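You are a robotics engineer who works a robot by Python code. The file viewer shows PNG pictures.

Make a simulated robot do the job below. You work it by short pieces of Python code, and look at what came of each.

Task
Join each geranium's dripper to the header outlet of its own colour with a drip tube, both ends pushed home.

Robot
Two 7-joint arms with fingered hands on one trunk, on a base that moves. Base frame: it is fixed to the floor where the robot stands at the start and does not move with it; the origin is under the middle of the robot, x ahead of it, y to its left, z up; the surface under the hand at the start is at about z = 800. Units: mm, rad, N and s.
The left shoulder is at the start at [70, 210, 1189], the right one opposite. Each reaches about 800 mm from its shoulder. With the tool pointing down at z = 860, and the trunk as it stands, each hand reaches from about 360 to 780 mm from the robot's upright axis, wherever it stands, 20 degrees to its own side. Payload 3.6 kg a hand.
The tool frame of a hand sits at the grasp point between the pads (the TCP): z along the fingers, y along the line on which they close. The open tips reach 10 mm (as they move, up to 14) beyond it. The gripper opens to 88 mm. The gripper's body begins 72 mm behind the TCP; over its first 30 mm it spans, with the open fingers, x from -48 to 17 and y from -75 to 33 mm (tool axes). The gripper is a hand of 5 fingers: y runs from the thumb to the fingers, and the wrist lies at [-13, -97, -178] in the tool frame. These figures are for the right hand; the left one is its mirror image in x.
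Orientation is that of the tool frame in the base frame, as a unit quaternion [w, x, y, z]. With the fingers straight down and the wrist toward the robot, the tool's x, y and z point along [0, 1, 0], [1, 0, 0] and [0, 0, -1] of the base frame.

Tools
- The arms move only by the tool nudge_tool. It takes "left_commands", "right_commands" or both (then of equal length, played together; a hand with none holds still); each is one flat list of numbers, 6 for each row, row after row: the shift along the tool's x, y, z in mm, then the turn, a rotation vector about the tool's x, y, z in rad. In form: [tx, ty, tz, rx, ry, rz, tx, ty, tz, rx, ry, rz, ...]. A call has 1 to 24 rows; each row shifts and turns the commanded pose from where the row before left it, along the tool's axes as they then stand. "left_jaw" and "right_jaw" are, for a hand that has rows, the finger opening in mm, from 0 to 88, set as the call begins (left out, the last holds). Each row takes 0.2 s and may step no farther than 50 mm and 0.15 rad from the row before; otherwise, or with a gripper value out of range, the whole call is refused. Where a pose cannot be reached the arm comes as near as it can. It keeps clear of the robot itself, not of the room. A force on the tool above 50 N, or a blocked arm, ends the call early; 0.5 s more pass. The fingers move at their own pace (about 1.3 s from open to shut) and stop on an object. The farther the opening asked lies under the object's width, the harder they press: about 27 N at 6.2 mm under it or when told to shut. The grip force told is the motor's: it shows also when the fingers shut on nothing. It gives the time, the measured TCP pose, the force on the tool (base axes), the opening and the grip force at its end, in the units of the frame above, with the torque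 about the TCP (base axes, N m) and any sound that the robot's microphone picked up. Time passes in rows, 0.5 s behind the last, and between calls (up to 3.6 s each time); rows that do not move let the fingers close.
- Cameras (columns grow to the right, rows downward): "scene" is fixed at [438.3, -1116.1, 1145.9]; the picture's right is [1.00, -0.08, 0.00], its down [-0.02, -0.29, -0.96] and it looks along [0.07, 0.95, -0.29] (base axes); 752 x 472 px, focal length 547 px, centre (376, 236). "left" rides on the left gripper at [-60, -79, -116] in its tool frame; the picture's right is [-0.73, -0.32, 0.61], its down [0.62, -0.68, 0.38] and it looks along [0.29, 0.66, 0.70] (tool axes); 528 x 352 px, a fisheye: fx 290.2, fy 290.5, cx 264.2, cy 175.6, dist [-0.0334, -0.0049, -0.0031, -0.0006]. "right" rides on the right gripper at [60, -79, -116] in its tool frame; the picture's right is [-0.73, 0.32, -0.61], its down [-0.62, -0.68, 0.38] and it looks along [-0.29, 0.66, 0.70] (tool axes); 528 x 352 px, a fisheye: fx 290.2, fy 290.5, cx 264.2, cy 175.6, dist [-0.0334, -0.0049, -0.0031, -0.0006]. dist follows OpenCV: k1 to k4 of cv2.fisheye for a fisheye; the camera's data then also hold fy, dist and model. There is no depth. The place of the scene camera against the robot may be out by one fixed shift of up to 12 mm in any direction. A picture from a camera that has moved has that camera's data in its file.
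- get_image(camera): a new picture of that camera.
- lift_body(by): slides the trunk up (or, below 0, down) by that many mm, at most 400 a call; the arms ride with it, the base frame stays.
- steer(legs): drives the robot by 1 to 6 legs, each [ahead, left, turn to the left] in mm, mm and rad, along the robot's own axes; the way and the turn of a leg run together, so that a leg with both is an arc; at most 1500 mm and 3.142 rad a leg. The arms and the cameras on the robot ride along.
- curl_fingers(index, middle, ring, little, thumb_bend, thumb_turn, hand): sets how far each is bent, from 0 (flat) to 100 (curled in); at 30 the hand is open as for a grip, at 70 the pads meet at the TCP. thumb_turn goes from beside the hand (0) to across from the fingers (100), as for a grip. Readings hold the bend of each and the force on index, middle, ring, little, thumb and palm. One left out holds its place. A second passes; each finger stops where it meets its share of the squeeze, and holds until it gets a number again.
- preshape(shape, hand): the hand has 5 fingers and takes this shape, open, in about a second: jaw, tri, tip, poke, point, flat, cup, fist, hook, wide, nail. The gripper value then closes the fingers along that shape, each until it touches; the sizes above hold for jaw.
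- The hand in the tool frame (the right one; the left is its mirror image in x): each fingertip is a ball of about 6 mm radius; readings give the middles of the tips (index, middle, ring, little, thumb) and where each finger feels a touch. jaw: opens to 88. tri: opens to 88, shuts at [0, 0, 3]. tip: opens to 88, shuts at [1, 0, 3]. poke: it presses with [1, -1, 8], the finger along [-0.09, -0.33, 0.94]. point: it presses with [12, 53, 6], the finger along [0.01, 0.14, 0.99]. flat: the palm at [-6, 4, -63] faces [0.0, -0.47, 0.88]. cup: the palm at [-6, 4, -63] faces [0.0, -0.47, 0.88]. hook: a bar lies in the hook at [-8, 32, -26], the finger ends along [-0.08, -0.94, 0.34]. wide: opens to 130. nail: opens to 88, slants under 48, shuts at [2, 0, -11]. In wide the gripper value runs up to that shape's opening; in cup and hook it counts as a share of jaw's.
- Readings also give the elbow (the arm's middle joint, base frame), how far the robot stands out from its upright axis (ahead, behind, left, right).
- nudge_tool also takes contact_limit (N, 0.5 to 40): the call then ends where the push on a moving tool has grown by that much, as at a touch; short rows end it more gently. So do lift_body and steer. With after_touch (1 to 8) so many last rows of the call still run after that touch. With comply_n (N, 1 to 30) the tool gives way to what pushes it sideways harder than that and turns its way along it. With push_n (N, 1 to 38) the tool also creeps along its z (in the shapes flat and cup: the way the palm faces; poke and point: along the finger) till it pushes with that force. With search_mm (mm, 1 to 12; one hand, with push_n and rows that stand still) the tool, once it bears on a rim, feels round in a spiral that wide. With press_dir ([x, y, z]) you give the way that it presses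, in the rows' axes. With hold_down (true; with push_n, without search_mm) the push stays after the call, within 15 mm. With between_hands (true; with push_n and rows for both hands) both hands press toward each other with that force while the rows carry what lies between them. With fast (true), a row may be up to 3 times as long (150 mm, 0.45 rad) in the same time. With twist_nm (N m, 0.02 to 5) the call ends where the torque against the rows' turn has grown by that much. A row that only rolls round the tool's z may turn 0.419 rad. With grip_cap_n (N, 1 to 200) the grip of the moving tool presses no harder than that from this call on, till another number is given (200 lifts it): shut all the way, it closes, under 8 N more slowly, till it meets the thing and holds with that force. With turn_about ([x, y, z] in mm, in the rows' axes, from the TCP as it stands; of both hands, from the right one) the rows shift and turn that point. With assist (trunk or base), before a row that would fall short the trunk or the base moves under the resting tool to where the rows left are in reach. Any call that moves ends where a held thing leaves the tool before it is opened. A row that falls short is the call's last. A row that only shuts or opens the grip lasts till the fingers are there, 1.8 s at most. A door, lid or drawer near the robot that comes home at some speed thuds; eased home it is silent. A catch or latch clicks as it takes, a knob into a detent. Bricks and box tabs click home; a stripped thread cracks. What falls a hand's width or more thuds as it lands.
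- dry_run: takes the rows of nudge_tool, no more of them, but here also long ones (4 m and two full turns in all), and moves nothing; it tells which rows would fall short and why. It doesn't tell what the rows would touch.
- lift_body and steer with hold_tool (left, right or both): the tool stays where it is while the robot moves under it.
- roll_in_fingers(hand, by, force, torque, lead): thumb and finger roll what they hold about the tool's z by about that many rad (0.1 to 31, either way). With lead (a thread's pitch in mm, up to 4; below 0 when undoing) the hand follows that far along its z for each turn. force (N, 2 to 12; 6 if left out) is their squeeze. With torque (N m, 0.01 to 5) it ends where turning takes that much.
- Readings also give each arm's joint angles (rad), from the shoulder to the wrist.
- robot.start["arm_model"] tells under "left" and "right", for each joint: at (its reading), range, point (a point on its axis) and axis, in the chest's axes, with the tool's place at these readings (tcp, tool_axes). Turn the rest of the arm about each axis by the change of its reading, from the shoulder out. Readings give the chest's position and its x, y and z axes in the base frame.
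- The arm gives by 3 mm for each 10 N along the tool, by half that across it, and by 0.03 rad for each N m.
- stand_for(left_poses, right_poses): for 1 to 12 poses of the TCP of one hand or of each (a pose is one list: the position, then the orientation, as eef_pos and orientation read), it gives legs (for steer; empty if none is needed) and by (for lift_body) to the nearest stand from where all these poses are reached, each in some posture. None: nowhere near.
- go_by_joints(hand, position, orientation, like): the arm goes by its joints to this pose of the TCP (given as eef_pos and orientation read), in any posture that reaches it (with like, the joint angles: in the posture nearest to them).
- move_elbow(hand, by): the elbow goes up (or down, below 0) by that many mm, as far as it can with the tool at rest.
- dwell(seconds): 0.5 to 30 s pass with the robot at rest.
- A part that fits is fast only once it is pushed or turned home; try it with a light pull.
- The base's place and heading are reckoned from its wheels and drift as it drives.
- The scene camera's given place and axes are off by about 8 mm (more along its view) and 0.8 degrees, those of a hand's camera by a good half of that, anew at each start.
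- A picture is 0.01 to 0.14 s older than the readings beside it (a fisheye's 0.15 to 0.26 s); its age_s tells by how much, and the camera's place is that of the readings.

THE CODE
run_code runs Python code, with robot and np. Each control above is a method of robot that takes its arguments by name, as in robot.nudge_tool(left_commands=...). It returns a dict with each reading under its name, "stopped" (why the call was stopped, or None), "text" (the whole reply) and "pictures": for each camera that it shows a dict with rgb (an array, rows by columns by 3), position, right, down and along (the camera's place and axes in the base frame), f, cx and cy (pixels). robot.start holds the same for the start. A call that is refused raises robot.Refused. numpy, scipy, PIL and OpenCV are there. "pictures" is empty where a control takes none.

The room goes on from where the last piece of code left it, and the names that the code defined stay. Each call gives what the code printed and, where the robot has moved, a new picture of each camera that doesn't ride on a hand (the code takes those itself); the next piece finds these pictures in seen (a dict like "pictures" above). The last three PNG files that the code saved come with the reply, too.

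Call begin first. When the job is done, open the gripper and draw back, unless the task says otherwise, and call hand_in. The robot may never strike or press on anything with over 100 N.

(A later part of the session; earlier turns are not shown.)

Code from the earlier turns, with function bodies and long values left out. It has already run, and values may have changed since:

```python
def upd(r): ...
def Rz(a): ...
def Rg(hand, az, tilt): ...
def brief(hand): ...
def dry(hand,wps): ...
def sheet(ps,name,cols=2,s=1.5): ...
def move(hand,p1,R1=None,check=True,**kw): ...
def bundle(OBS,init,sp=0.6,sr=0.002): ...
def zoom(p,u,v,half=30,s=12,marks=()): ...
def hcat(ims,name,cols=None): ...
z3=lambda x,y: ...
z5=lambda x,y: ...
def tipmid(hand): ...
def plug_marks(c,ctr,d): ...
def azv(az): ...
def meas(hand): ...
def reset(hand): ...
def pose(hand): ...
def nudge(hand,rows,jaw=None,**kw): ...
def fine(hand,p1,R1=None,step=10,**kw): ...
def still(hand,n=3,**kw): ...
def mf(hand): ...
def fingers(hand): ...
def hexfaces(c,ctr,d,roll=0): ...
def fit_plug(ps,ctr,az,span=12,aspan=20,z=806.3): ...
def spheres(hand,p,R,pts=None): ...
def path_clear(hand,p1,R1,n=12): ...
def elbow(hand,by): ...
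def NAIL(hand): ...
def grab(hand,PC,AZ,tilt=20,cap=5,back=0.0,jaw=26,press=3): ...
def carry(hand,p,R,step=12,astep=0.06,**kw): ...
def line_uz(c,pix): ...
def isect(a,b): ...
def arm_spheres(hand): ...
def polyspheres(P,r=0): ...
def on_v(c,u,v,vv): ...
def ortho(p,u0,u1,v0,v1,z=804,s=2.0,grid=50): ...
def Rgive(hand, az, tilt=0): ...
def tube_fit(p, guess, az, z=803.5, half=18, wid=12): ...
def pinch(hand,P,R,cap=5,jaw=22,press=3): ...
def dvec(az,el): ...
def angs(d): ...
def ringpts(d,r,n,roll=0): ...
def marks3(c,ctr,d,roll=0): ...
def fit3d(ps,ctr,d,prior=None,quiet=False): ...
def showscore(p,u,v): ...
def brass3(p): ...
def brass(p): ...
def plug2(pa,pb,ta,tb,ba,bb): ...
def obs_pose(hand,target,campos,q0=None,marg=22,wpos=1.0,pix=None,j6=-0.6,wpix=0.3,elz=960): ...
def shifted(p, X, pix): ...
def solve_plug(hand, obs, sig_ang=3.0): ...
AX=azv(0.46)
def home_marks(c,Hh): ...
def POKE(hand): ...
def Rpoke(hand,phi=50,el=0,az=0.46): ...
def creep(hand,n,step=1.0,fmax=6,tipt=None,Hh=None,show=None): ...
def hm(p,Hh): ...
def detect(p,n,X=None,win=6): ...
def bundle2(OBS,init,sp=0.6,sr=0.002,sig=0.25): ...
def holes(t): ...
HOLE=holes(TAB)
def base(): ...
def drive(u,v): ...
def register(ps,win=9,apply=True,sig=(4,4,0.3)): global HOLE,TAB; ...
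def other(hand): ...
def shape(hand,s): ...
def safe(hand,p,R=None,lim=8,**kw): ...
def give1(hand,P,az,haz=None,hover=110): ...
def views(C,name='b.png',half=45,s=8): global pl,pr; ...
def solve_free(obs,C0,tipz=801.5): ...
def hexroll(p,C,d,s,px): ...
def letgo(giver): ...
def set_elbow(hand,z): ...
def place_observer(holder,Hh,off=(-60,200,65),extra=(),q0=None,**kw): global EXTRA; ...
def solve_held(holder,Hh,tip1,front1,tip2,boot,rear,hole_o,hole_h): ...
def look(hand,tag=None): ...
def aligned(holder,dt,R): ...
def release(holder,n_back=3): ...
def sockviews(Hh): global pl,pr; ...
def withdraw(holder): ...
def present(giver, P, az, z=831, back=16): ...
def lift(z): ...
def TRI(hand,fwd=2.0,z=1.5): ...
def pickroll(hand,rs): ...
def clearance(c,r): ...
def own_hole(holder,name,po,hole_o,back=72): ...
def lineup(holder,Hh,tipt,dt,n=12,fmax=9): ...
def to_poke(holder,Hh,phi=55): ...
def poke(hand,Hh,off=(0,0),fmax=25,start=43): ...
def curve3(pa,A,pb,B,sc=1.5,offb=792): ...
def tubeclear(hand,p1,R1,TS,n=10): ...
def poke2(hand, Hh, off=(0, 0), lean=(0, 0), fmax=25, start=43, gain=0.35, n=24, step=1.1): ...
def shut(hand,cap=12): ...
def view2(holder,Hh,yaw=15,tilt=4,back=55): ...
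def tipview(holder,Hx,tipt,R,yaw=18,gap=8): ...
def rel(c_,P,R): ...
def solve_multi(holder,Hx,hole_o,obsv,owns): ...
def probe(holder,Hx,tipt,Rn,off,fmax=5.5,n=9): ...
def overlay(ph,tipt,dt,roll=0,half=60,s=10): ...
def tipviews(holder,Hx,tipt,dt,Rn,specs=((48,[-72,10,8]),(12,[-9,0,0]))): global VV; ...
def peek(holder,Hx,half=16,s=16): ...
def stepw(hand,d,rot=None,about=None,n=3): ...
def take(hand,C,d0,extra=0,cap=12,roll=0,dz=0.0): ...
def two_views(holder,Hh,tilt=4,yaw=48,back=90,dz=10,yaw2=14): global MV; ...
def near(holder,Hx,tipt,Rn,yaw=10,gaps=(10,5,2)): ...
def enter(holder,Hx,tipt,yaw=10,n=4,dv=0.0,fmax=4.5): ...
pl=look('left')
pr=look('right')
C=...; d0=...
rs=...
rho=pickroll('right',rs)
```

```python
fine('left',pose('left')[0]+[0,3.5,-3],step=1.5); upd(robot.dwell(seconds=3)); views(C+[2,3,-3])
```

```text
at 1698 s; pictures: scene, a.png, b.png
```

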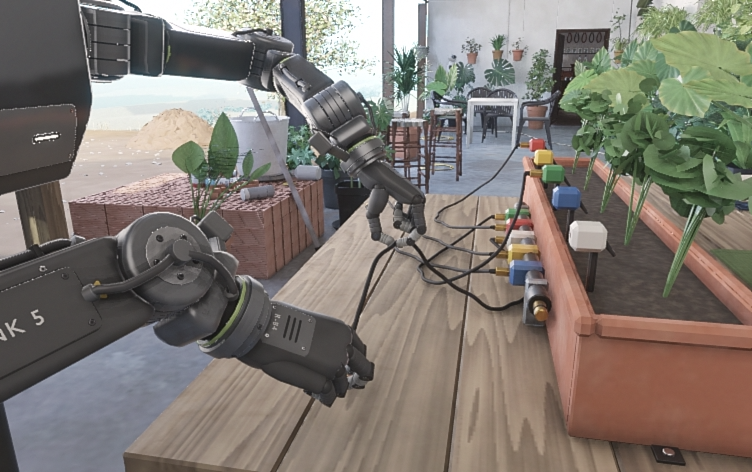

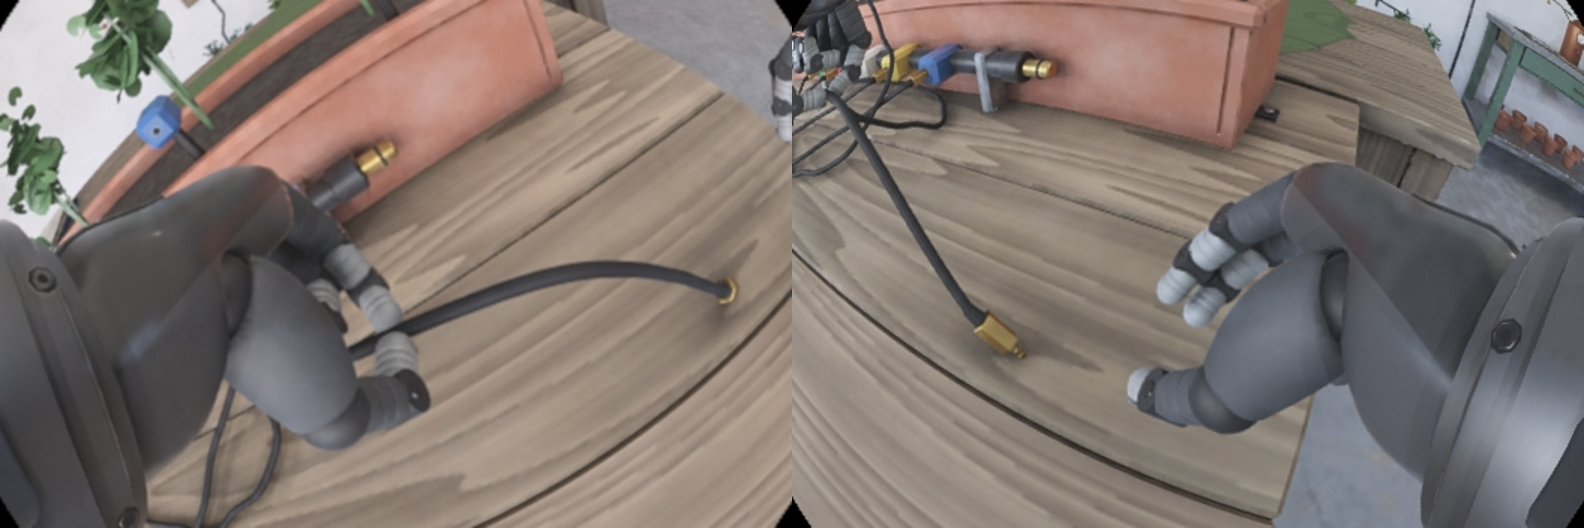

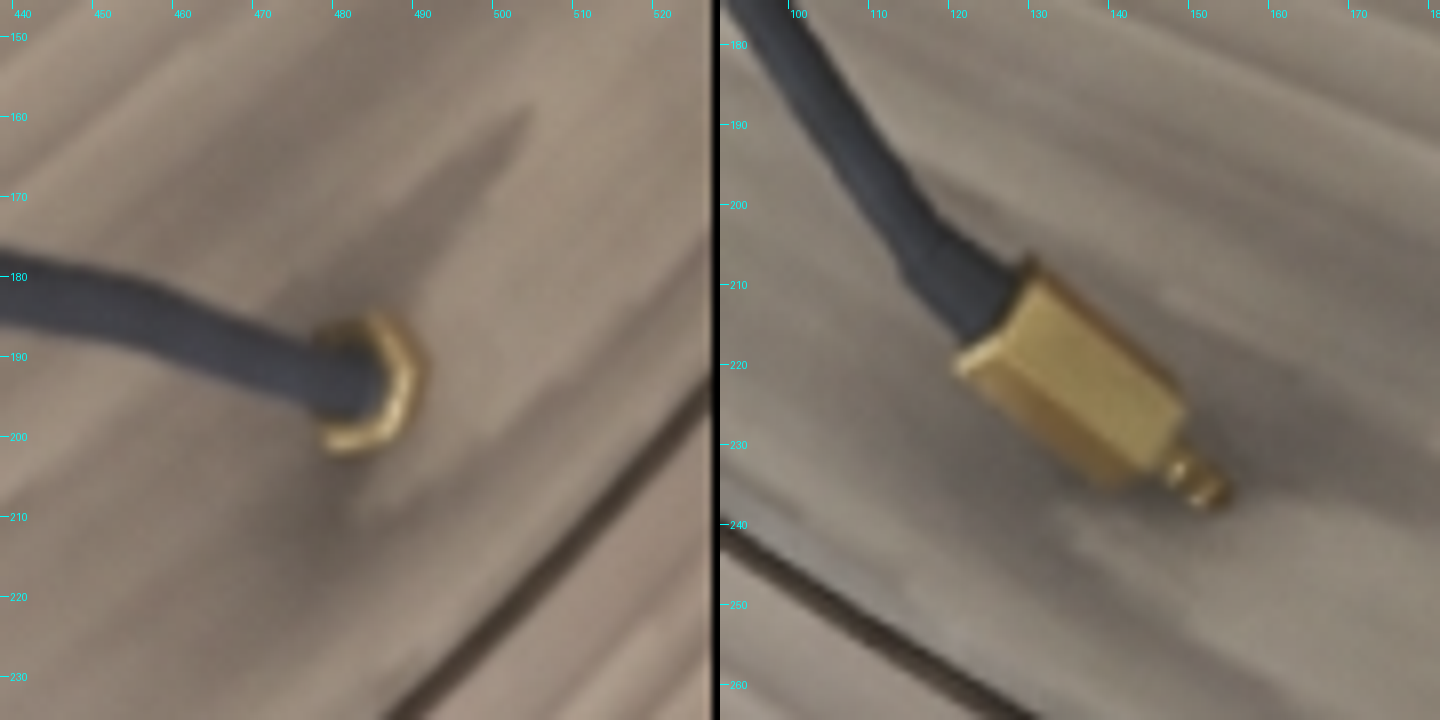

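```python
C,d0=solve_free([(pl,10,(485.3,193.5)),(pl,-18.5,(481,193.3)),(pl,-10,(482.8,193.4)),(pr,21,(154,236.4)),(pr,-18.5,(116.5,205.1)),(pr,-10,(125.6,213.9))],C)
rs=[hexroll(pl,C,d0,-10,(489.5,192.4)),hexroll(pl,C,d0,-10,(487.3,199.9)),hexroll(pr,C,d0,-10,(126.8,217)),hexroll(pr,C,d0,-10,(130.9,209.8))]; print(rs); rho=pickroll('right',rs); print(rho)
```

```text
C [ 569.6 -430.   816.5] az/el [-79.6 -53.9] res [ 0.4 -1.1  0.   0.2 -0.3 -0.3 -0.5  0.3  0.2  0.8 -0.7 -0.9 -1.3]
[(np.float64(20.0), np.float64(0.5)), (np.float64(0.0), np.float64(2.2)), (np.float64(8.0), np.float64(0.8)), (np.float64(14.0), np.float64(0.5))]
corner at 11, roll -19
-12.0
at 1698 s; pictures: none, as the robot has not moved
```

```python
fine('left',pose('left')[0]+[0,5,-1.5],step=1.5); upd(robot.dwell(seconds=3)); views(C+[1,3,-1])
```

```text
at 1702 s; pictures: scene, a.png, b.png
```

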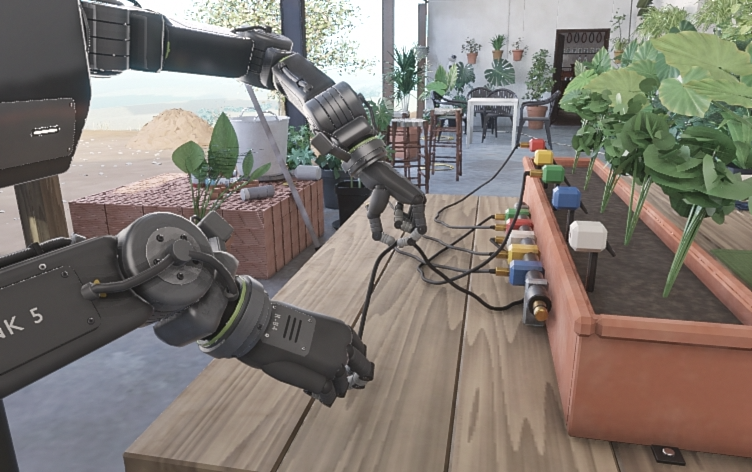

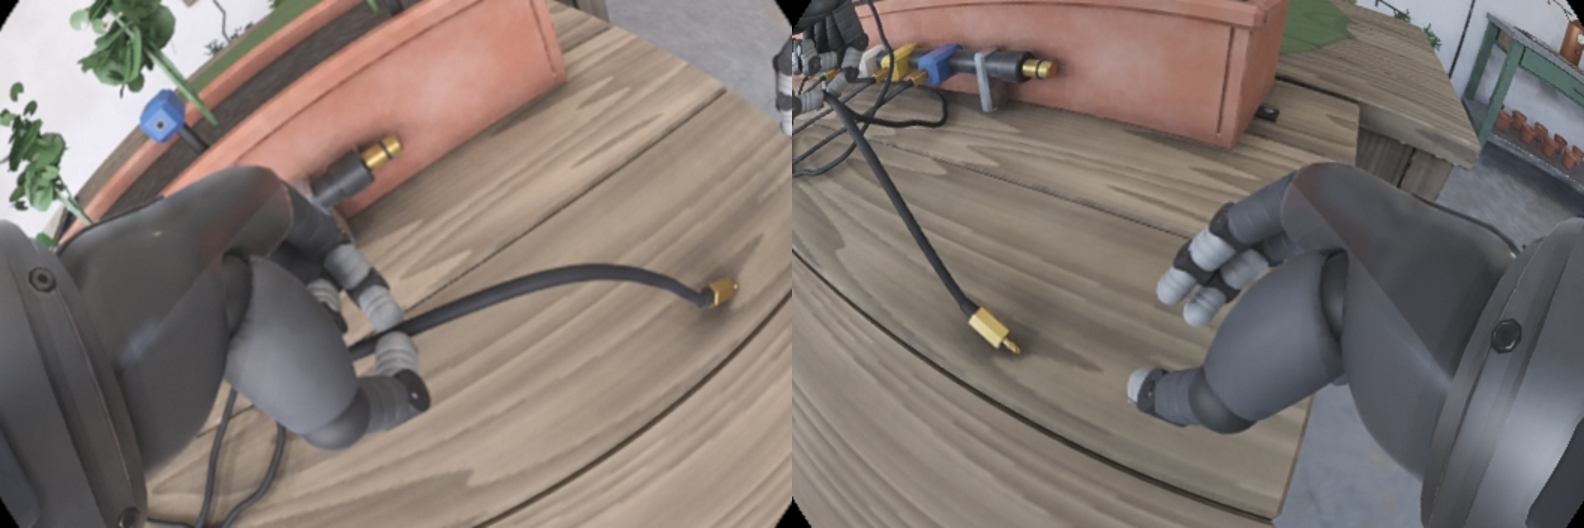

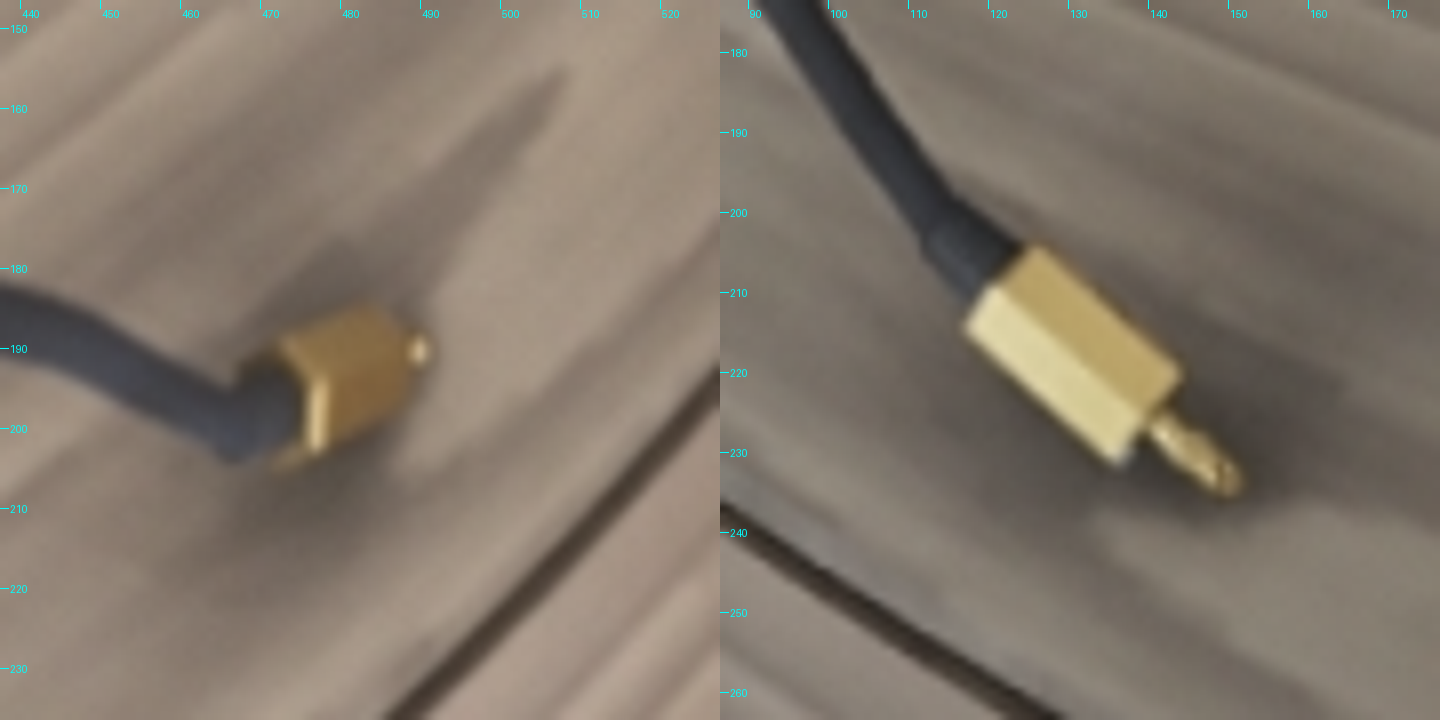

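```python
fine('left',pose('left')[0]+[0,-2,1.5],step=1); upd(robot.dwell(seconds=3)); views(C+[3,6,-2])
```

```text
at 1707 s; pictures: scene, a.png, b.png
```

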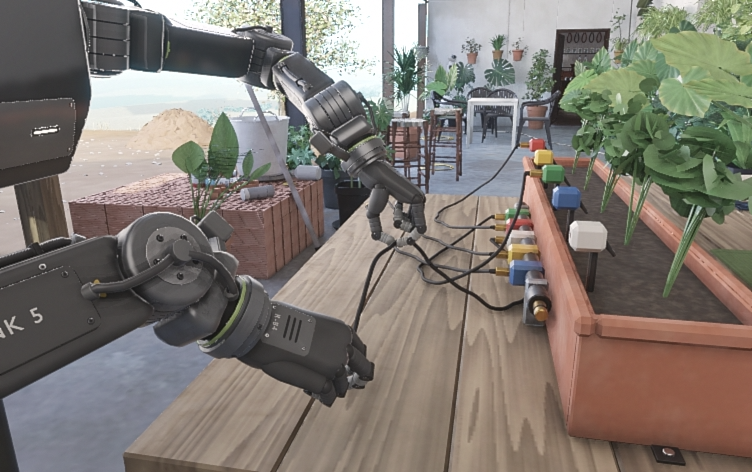

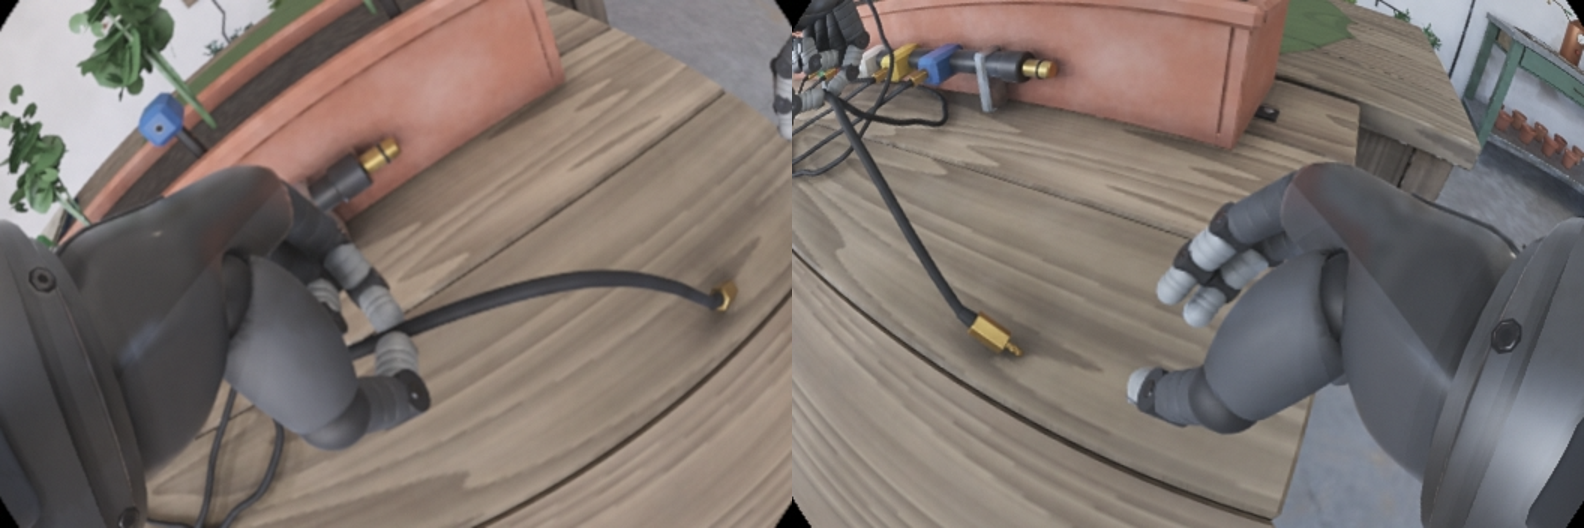

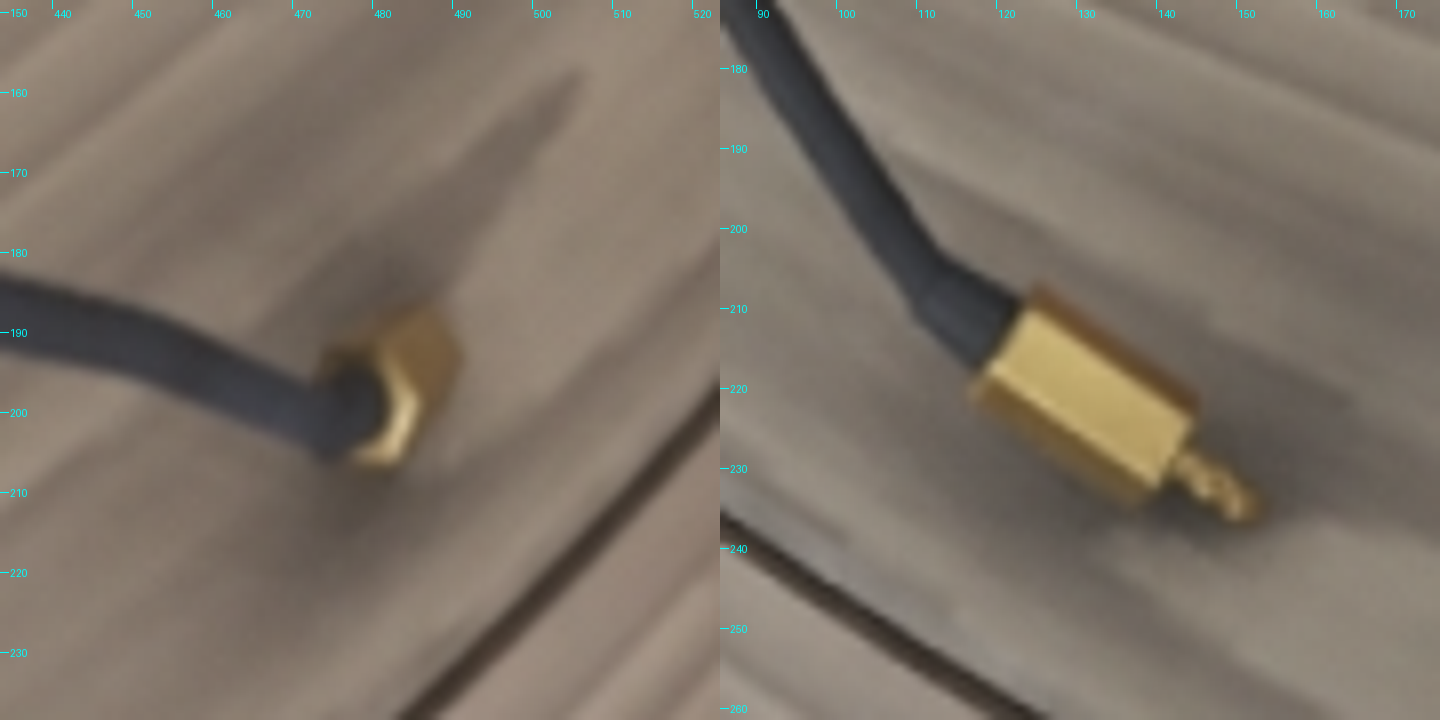

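```python
C,d0=solve_free([(pl,10,(485,193.5)),(pl,-18.5,(474.4,202)),(pl,-10,(478.1,199.4)),(pr,21,(152,235.5)),(pr,-18.5,(111.5,207.1)),(pr,-10,(121,214))],C)
rs=[hexroll(pl,C,d0,-10,(484.5,198.8)),hexroll(pl,C,d0,-10,(481.3,192.9)),hexroll(pr,C,d0,-10,(119.3,217.4)),hexroll(pr,C,d0,-10,(124.3,210))]; print(rs); rho=pickroll('right',rs); print(rho)
```

```text
C [ 569.6 -425.4  813.7] az/el [-82.3 -38.1] res [ 0.2  0.   0.2  0.2 -0.1  0.   0.7  0.3  0.1 -0.1 -0.6 -0.6 -0.5]
[(np.float64(16.0), np.float64(0.6)), (np.float64(26.0), np.float64(0.7)), (np.float64(18.0), np.float64(0.7)), (np.float64(20.0), np.float64(1.0))]
corner at 20, roll -10
-10.069316164830205
at 1707 s; pictures: none, as the robot has not moved
```

```python
take('right',C,d0,extra=3,roll=rho,dz=0.3); views(C+[0,0,8])
```

```text
right t 1711.1 p [ 570.4 -424.8  816.3] F [0.6 0.2 0.2] open 26.3 grip 0.1 q [ 0.83  0.44 -1.38  1.78  0.63 -0.84  1.38] stop None
  tips [7.0, 8.1, 3.8] [1.6, -11.3, 2.1] ff [5.9, 4.9, 0.0, 0.0, 10.7, 0.0] open 7.1 grip 12.5
[-7.9, 7.9, 2.3] [[7.1, 5.1, 2.7], [-7.5, 5.3, 2.2], None, None, [0.6, -6.6, 1.7]]
  tips [7.0, 8.1, 3.8] [0.6, -11.5, 1.8] ff [5.8, 5.5, 0.0, 0.1, 11.4, 0.0] open 7.4 grip 11.9
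[[7.2, 4.9, 3.2], [-8.5, 5.3, 3.2], None, None, [0.2, -6.5, 1.9]]
at 1716 s; pictures: scene, a.png, b.png
```

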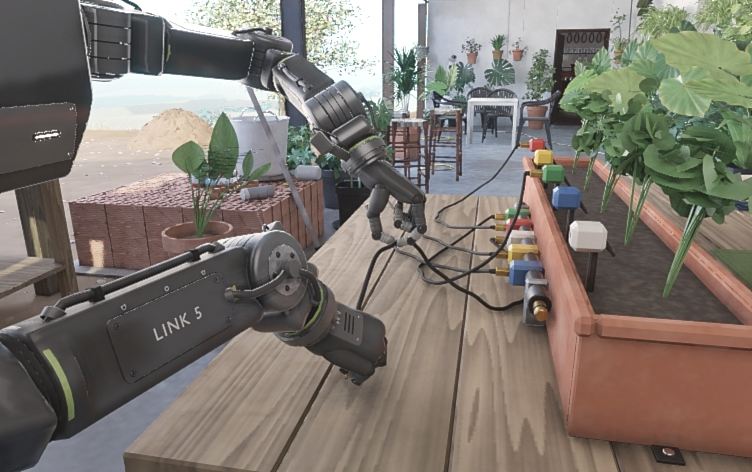

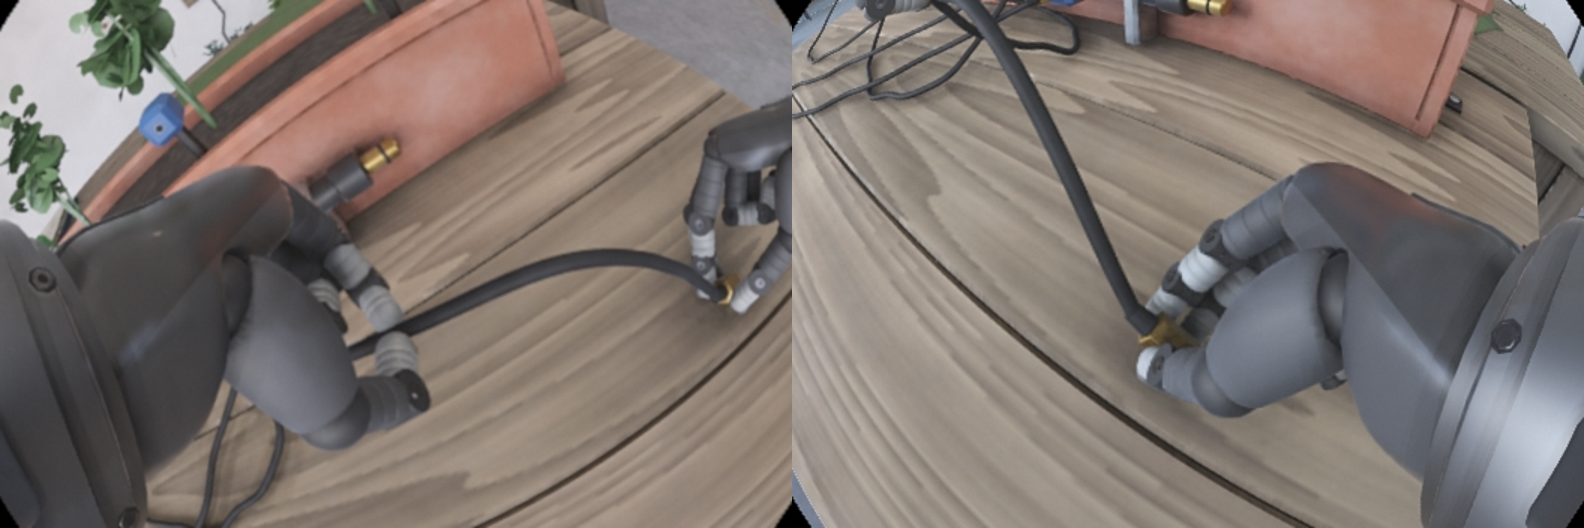

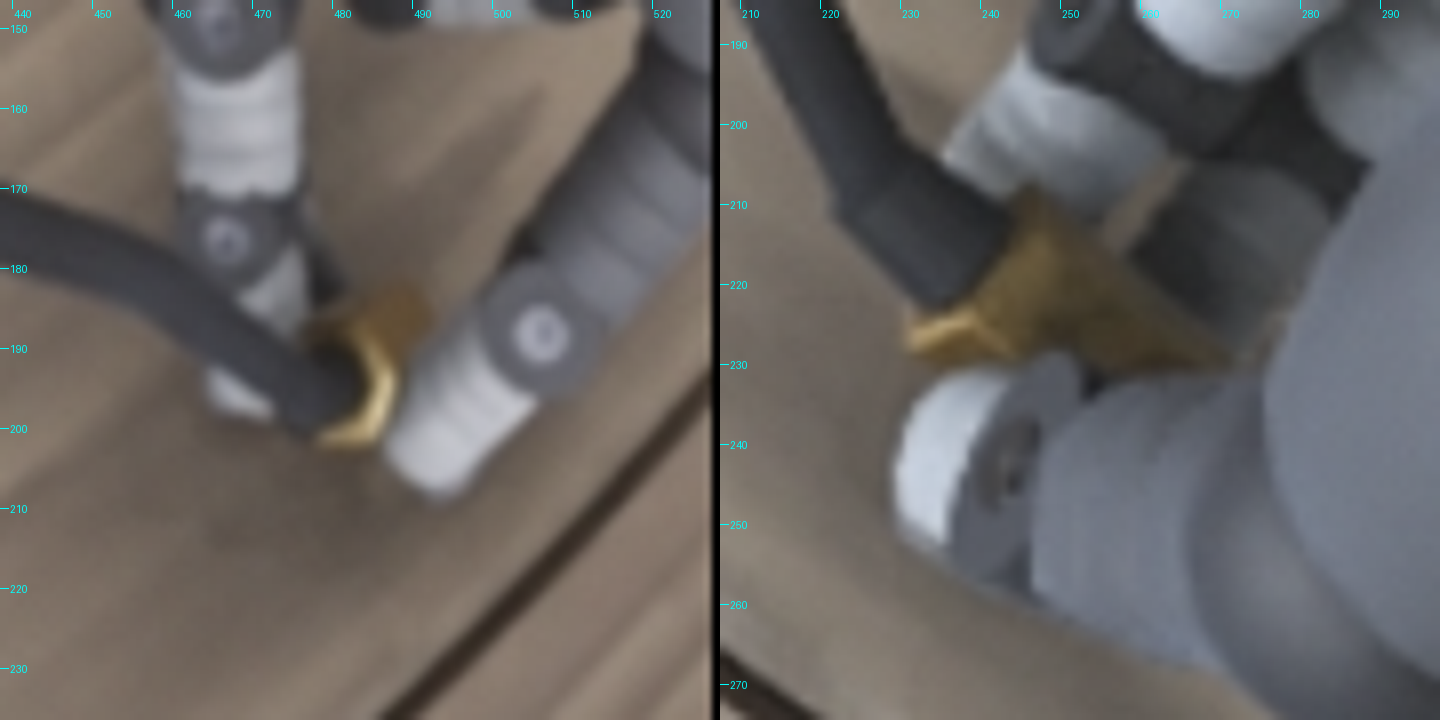

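```python
fine('left',pose('left')[0]+[0,0,-45],step=8); letgo('left'); b=base()[0]
move('left',[b[0]+490,b[1]+230,980],Rg('left',45,10),quiet=True); set_elbow('left',1070)
carry('right',[575,-470,865],Rg('right',-70,-15),quiet=True)
carry('right',[615,-530,915],Rg('right',-30,4),quiet=True)
set_elbow('right',1060)
lift(1240); fingers('right'); brief('right')
pl=look('left'); pr=look('right'); sheet([pl,pr],'a.png',2,1.5)
```

```text
elbow [ 326.  -41. 1074.] [ 0.69  1.05 -0.61  2.11  1.13 -1.25 -0.02] None
  tips [7.1, 7.3, 2.8] [0.4, -10.7, 2.0] ff [6.2, 5.2, 0.0, 0.0, 11.4, 0.0] open 7.7 grip 12.4
  tips [7.1, 7.3, 2.8] [-0.3, -12.0, 3.5] ff [5.7, 5.4, 0.0, 0.0, 11.2, 0.0] open 5.7 grip 12.4
elbow [ 436. -871. 1062.] [ 1.04  0.61 -1.23  1.92  1.01 -1.1   0.16] None
chest [ 132. -509. 1236.] None
  tips [7.1, 7.3, 2.8] [0.6, -11.5, 3.2] ff [6.0, 5.4, 0.0, 0.0, 11.2, 0.0] open 6.2 grip 11.9
right t 1732.9 p [ 613.6 -528.9  967.5] F [-0.2  0.1 -0.8] open 6.2 grip 11.9 q [ 1.05  0.61 -1.23  1.92  1.01 -1.1   0.16] stop None
at 1733 s; pictures: scene, a.png
```

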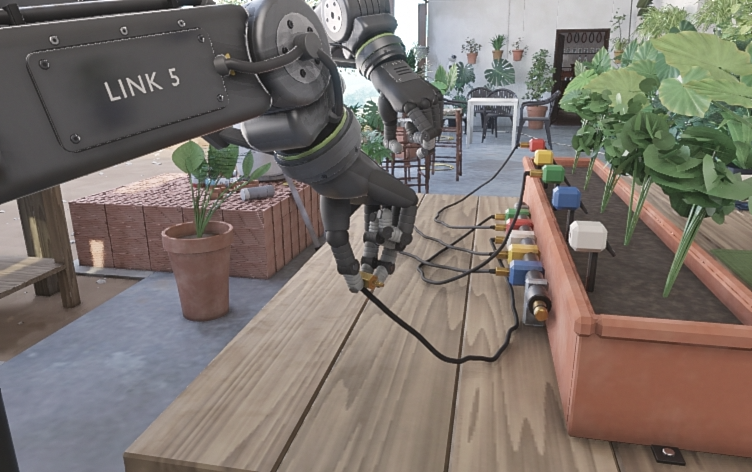

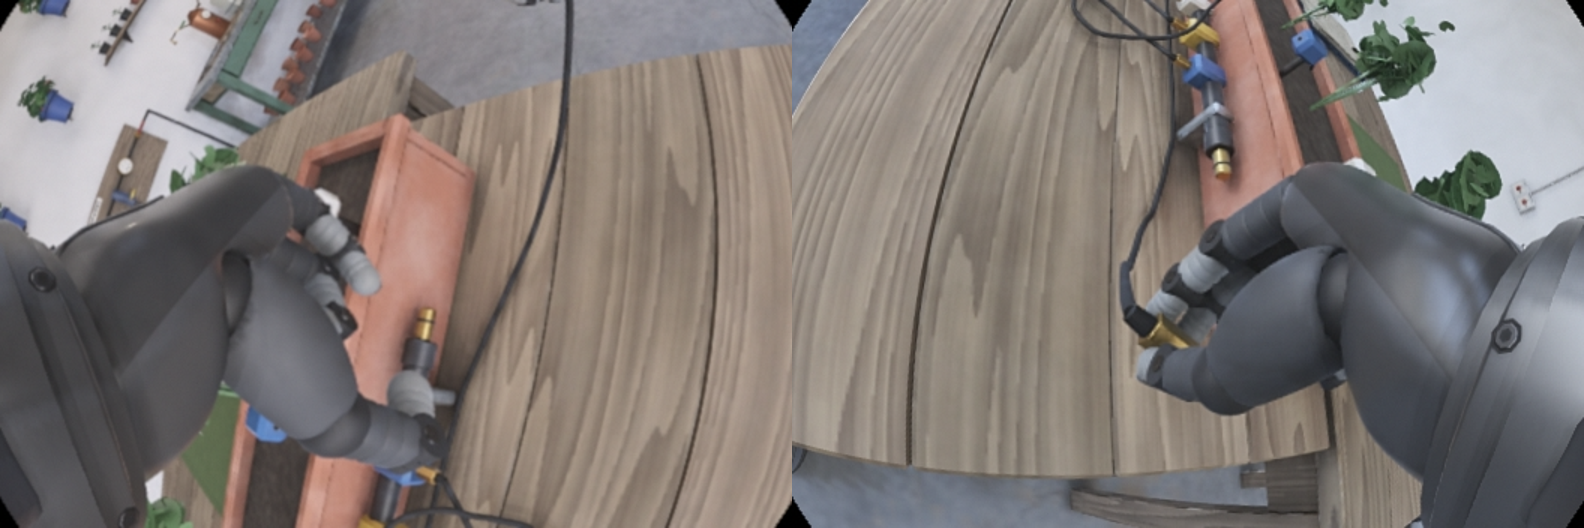

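```python
drive(132,-400); carry('right',[650,-490,978],Rg('right',-20,4),quiet=True)
drive(137,-288); fingers('right'); brief('right')
carry('right',[680,-375,980],Rg('right',-10,4),quiet=True)
pl=look('left'); pr=look('right'); register([pl,pr]); sheet([pl,pr],'a.png',2,1.5); print(HOLE['dW']); brief('right'); brief('left')
Hh=HOLE['dW']; p,R=place_observer('right',Hh,off=(-70,200,50),pix=(350,160),q0=[0.91,0.33,-0.77,1.15,1.83,-0.72,-1.83],wpix=0.5)
```

```text
base [ 131.  -397.8] -0.002 None
  tips [8.7, 8.3, 3.2] [0.3, -11.1, 2.2] ff [6.1, 5.4, 0.0, 0.1, 11.7, 0.0] open 5.8 grip 11.8
base [ 133.7 -282. ] 0.004 None
  tips [8.2, 7.6, 4.4] [0.3, -11.1, 2.2] ff [6.5, 5.2, 0.0, 0.0, 11.6, 0.1] open 5.8 grip 12.3
right t 1741.8 p [ 654.4 -379.1  978.5] F [0.4 0.1 0. ] open 5.8 grip 12.3 q [ 1.07  0.77 -1.16  1.8   1.37 -1.06 -0.34] stop None
  tips [8.2, 7.6, 4.4] [0.3, -11.1, 2.2] ff [6.4, 5.1, 0.0, 0.0, 11.6, 0.0] open 5.8 grip 12.2
register ['dB', 'dW'] shift [0.01 1.07 0.06] res 0.8
[ 805.341 -375.625  970.   ]
right t 1742.8 p [ 680.8 -375.   980.9] F [-1.2  0.4 -0.6] open 5.8 grip 12.2 q [ 1.11  0.67 -1.14  1.59  1.53 -1.13 -0.65] stop None
left t 1742.8 p [ 628.1  -55.1 1030.9] F [ 0.3 -0.4 -0.1] open 35.5 grip 0.2 q [ 0.69  1.04 -0.6   2.12  1.13 -1.26 -0.02] stop None
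obs left tcp [ 821. -278. 1030.] cam-target [-82. 207.  53.] uv [364. 132.] elbow [ 461.    2. 1080.] q [ 0.94  0.31 -0.78  1.07  1.91 -0.74 -1.86] pen 1
(22, 76) every row is in reach
at 1743 s; pictures: scene, a.png
```

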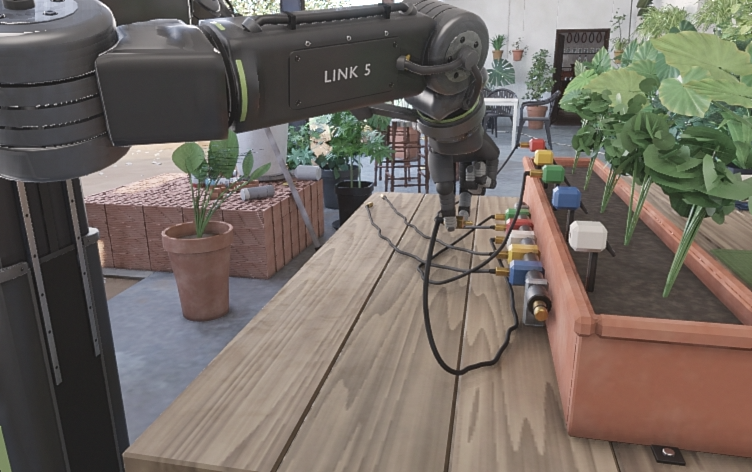

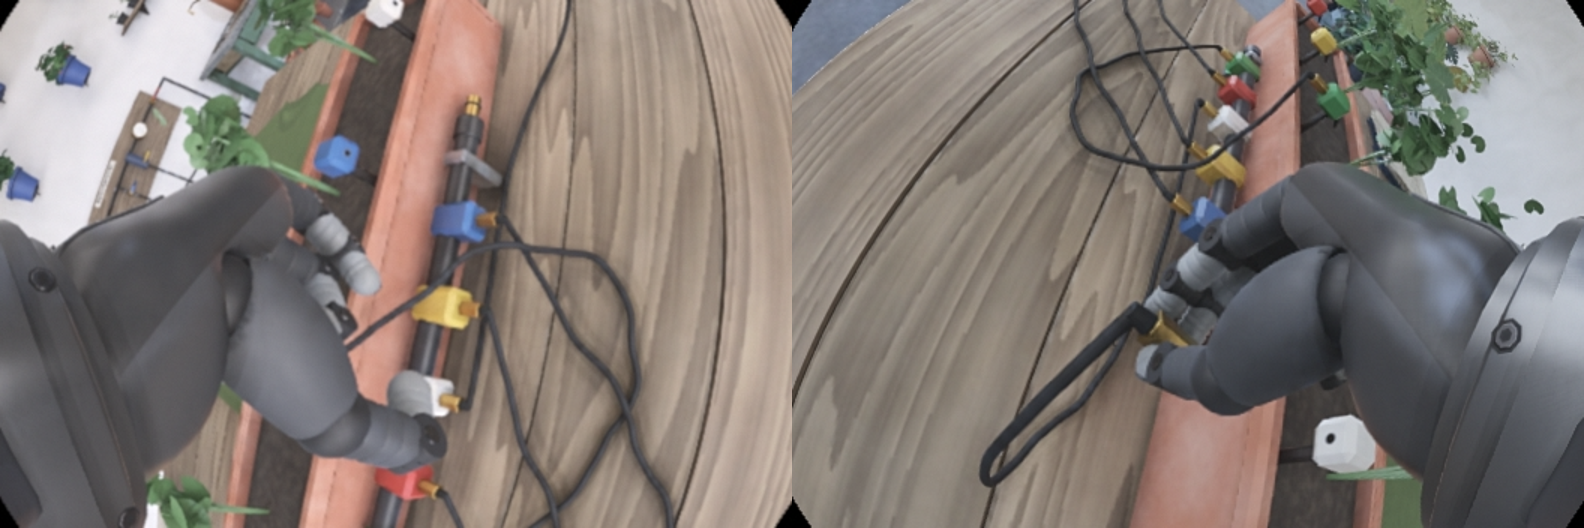

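```python
drive(142,-282); reset('right')
pl=look('left'); pr=look('right'); register([pl,pr]); Hh=HOLE['dW']; print(Hh)
p,R=place_observer('right',Hh,off=(-70,200,50),pix=(350,160),q0=[0.91,0.33,-0.77,1.15,1.83,-0.72,-1.83],wpix=0.5)
move('left',p,R,quiet=True); brief('left')
two_views('right',Hh,back=95,tilt=5)
```

```text
base [ 146.4 -278.6] -0.001 None
register ['dB', 'dW'] shift [-0.78 -0.41  0.01] res 0.2
[ 804.626 -376.03   970.   ]
obs left tcp [ 820. -280. 1030.] cam-target [-75. 212.  52.] uv [369. 145.] elbow [ 470.   -4. 1075.] q [ 0.92  0.29 -0.71  1.03  1.95 -0.85 -1.89] pen 1
(22, 74) every row is in reach
left t 1746.8 p [ 819.1 -280.6 1032.1] F [ 0.7  0.1 -0.6] open 35.5 grip 0.0 q [ 0.88  0.25 -0.59  1.08  1.82 -0.91 -1.84] stop None
right t 1754.7 p [ 754.5 -377.7  973.9] F [-0.2 -0.3 -0.1] open 7.1 grip 11.7 q [ 1.61  0.38 -1.97  0.93  2.52 -1.12 -1.6 ] stop None
  tips [6.8, 8.4, 3.1] [-0.1, -10.9, 2.3] ff [6.5, 5.1, 0.1, 0.1, 11.5, 0.0] open 7.1 grip 11.7
at 1755 s; pictures: scene, b.png, a.png
```

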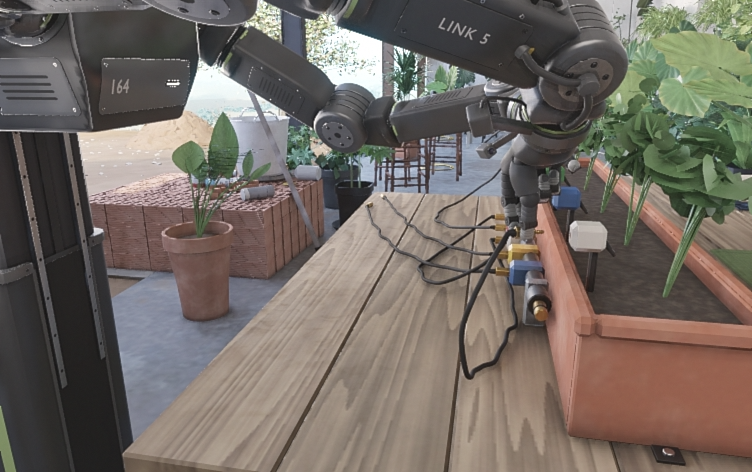

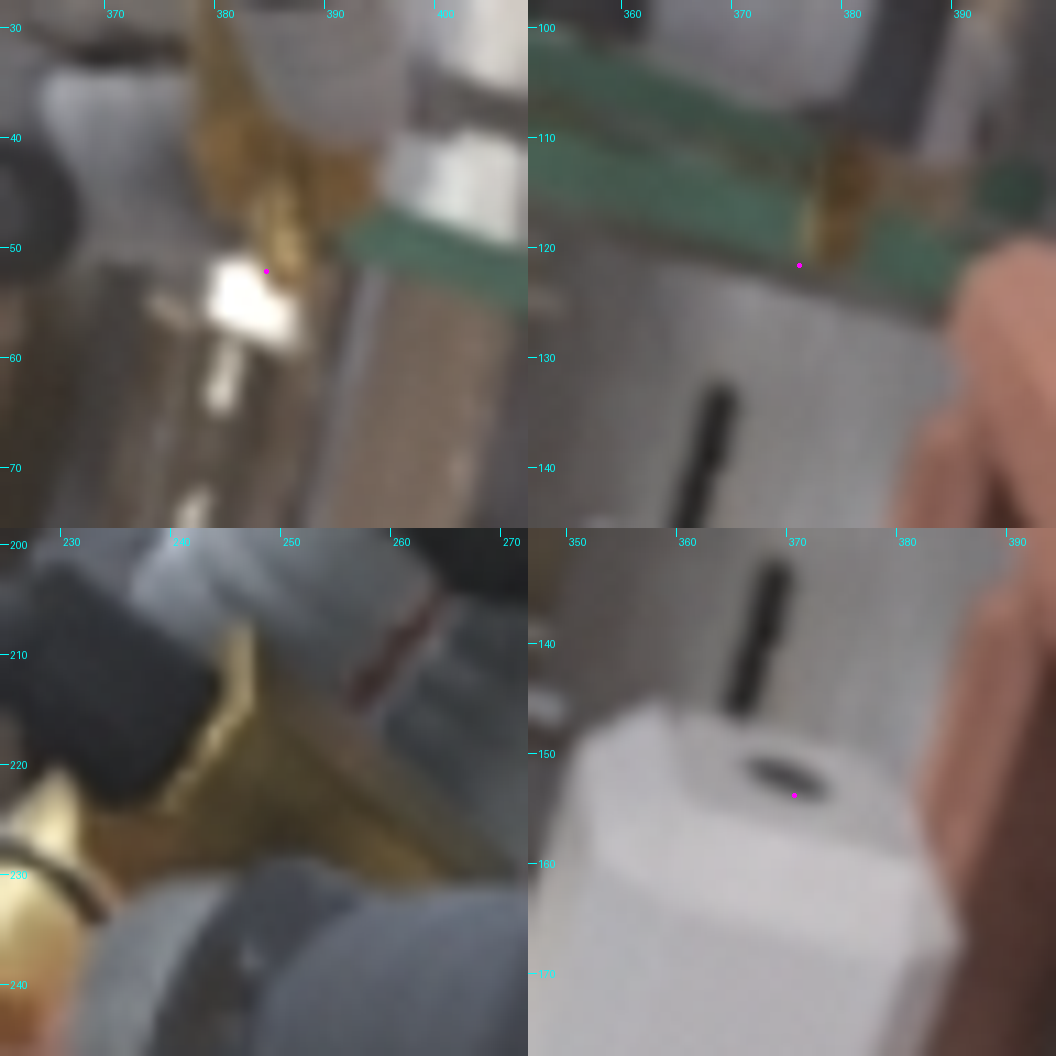

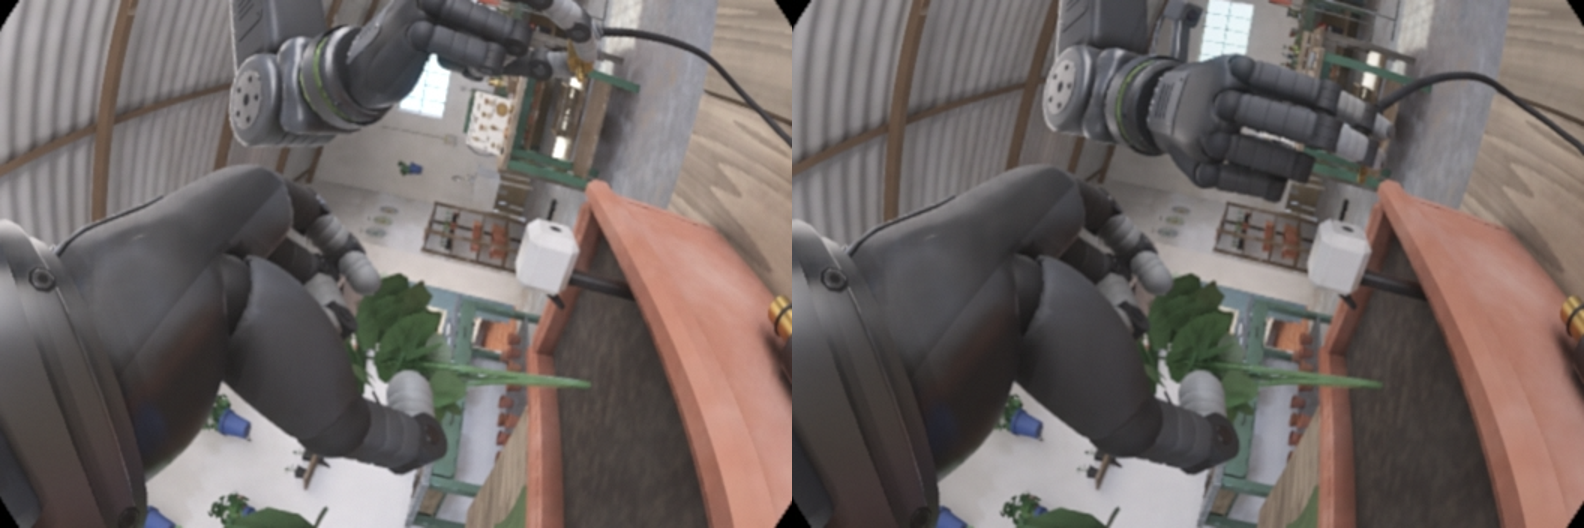

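```python
hole_o=(370.1,152.3)
safe('right',Hh+[-72,0,3],Rg('right',0,5),lim=0,step=12,astep=0.08,quiet=True)
Hx=own_hole('right','dW',MV[1][0],hole_o)
tipt,dt,co=solve_held('right',Hx,(386.9,53),(386,42.5),(378.8,121.6),(226.8,207.4),(239.1,217.5),hole_o,None)
Rn=aligned('right',dt,pose('right')[1])
R2=Rz(7)@Rn; t=dry('right',[(Hx-20*AX-R2@tipt,R2),(Hx-R2@tipt,R2),(Hx+12*AX-Rn@tipt,Rn)]); print(t.split('\n')[0])
if 'every row' in t: near('right',Hx,tipt,Rn,yaw=7)
```

```text
hole by both [-1.  -0.7  0.6] [0.1 0.1]
in tool: C [-1.3 -0.9  1.3] tip [-22.2  -0.3   3.4] yaw/pitch [1.7 5.6] res [ 0.1 -0.3 -0.4 -0.2  0.1  0.  -0.  -0.1  0.5  0.4]
observer shift [-0.1 -0.  -0.1] own shift [0. 0. 0.] meas-est [-0.1 -0.3  0. ]
every row is in reach
[-9.6  0.2 -0.1] [-0.   0.3 -0.3]
[-4.6  0.1  0. ] [0.4 0.2 0. ]
[-1.9 -0.2 -0. ] [ 0.2 -0.1 -0.2]
right t 1763.6 p [ 779.5 -378.8  971.8] F [ 0.1 -0.1 -0.1] open 7.1 grip 11.6 q [ 1.55  0.35 -1.9   0.82  2.46 -1.07 -1.51] stop None
at 1764 s; pictures: scene, b.png
```

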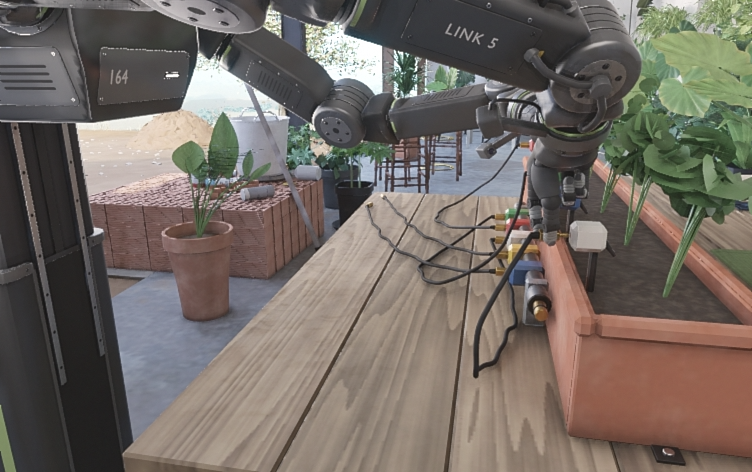

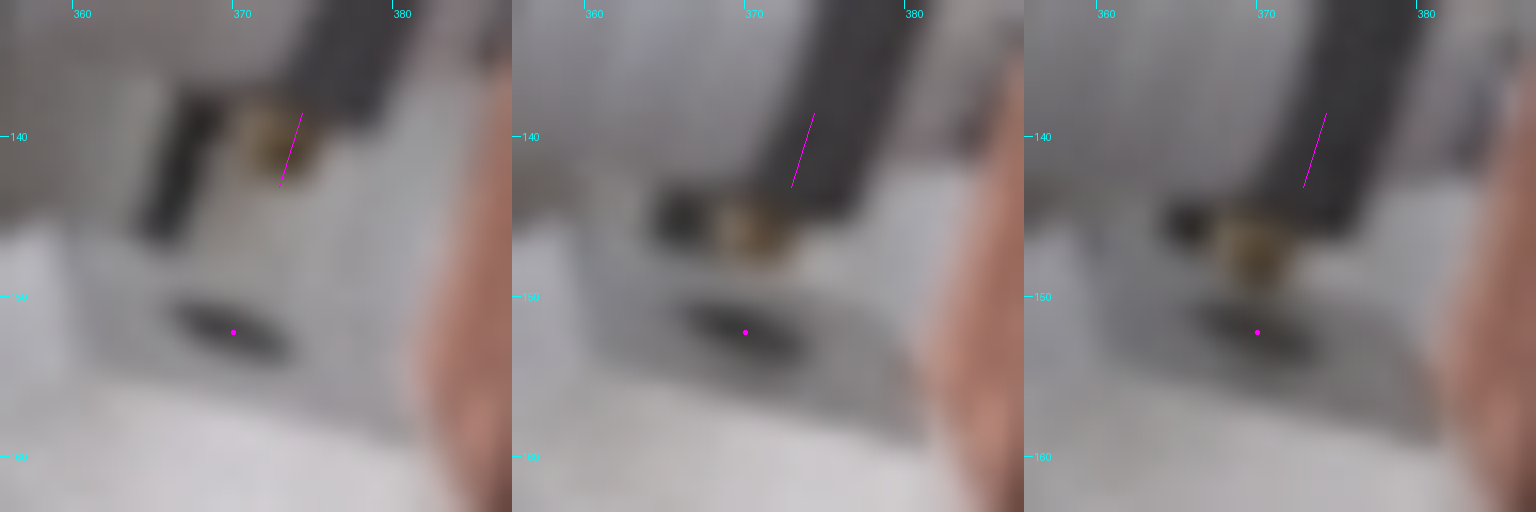

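```python
stepw('right',[0,0,-0.9])
enter('right',Hx,tipt,yaw=7,dv=0)
creep('right',3,1.2,4.5,tipt,Hx,show=[0,1,4]); sockviews(Hx)
```

```text
[-0.5 -0.3 -1.1] [ 0.  -0.3  0.1]
[ 0.6 -0.3 -1. ] [-0.4 -0.1  0.2]
[ 1.5 -0.4 -0.9] [-2.2  0.  -0.4]
[ 2.4 -0.4 -1. ] [-4.1  0.3 -0.6]
meas [ 1.8 -0.7 -0.8] F [-6.6  0.1 -0.2] ff [ 7.   4.3 11.7] tips [6.8, 8.4, 3.1] [-5.9, 7.6, 2.7] [2.1, -10.7, 1.4]
at 1770 s; pictures: scene, a.png, b.png
```

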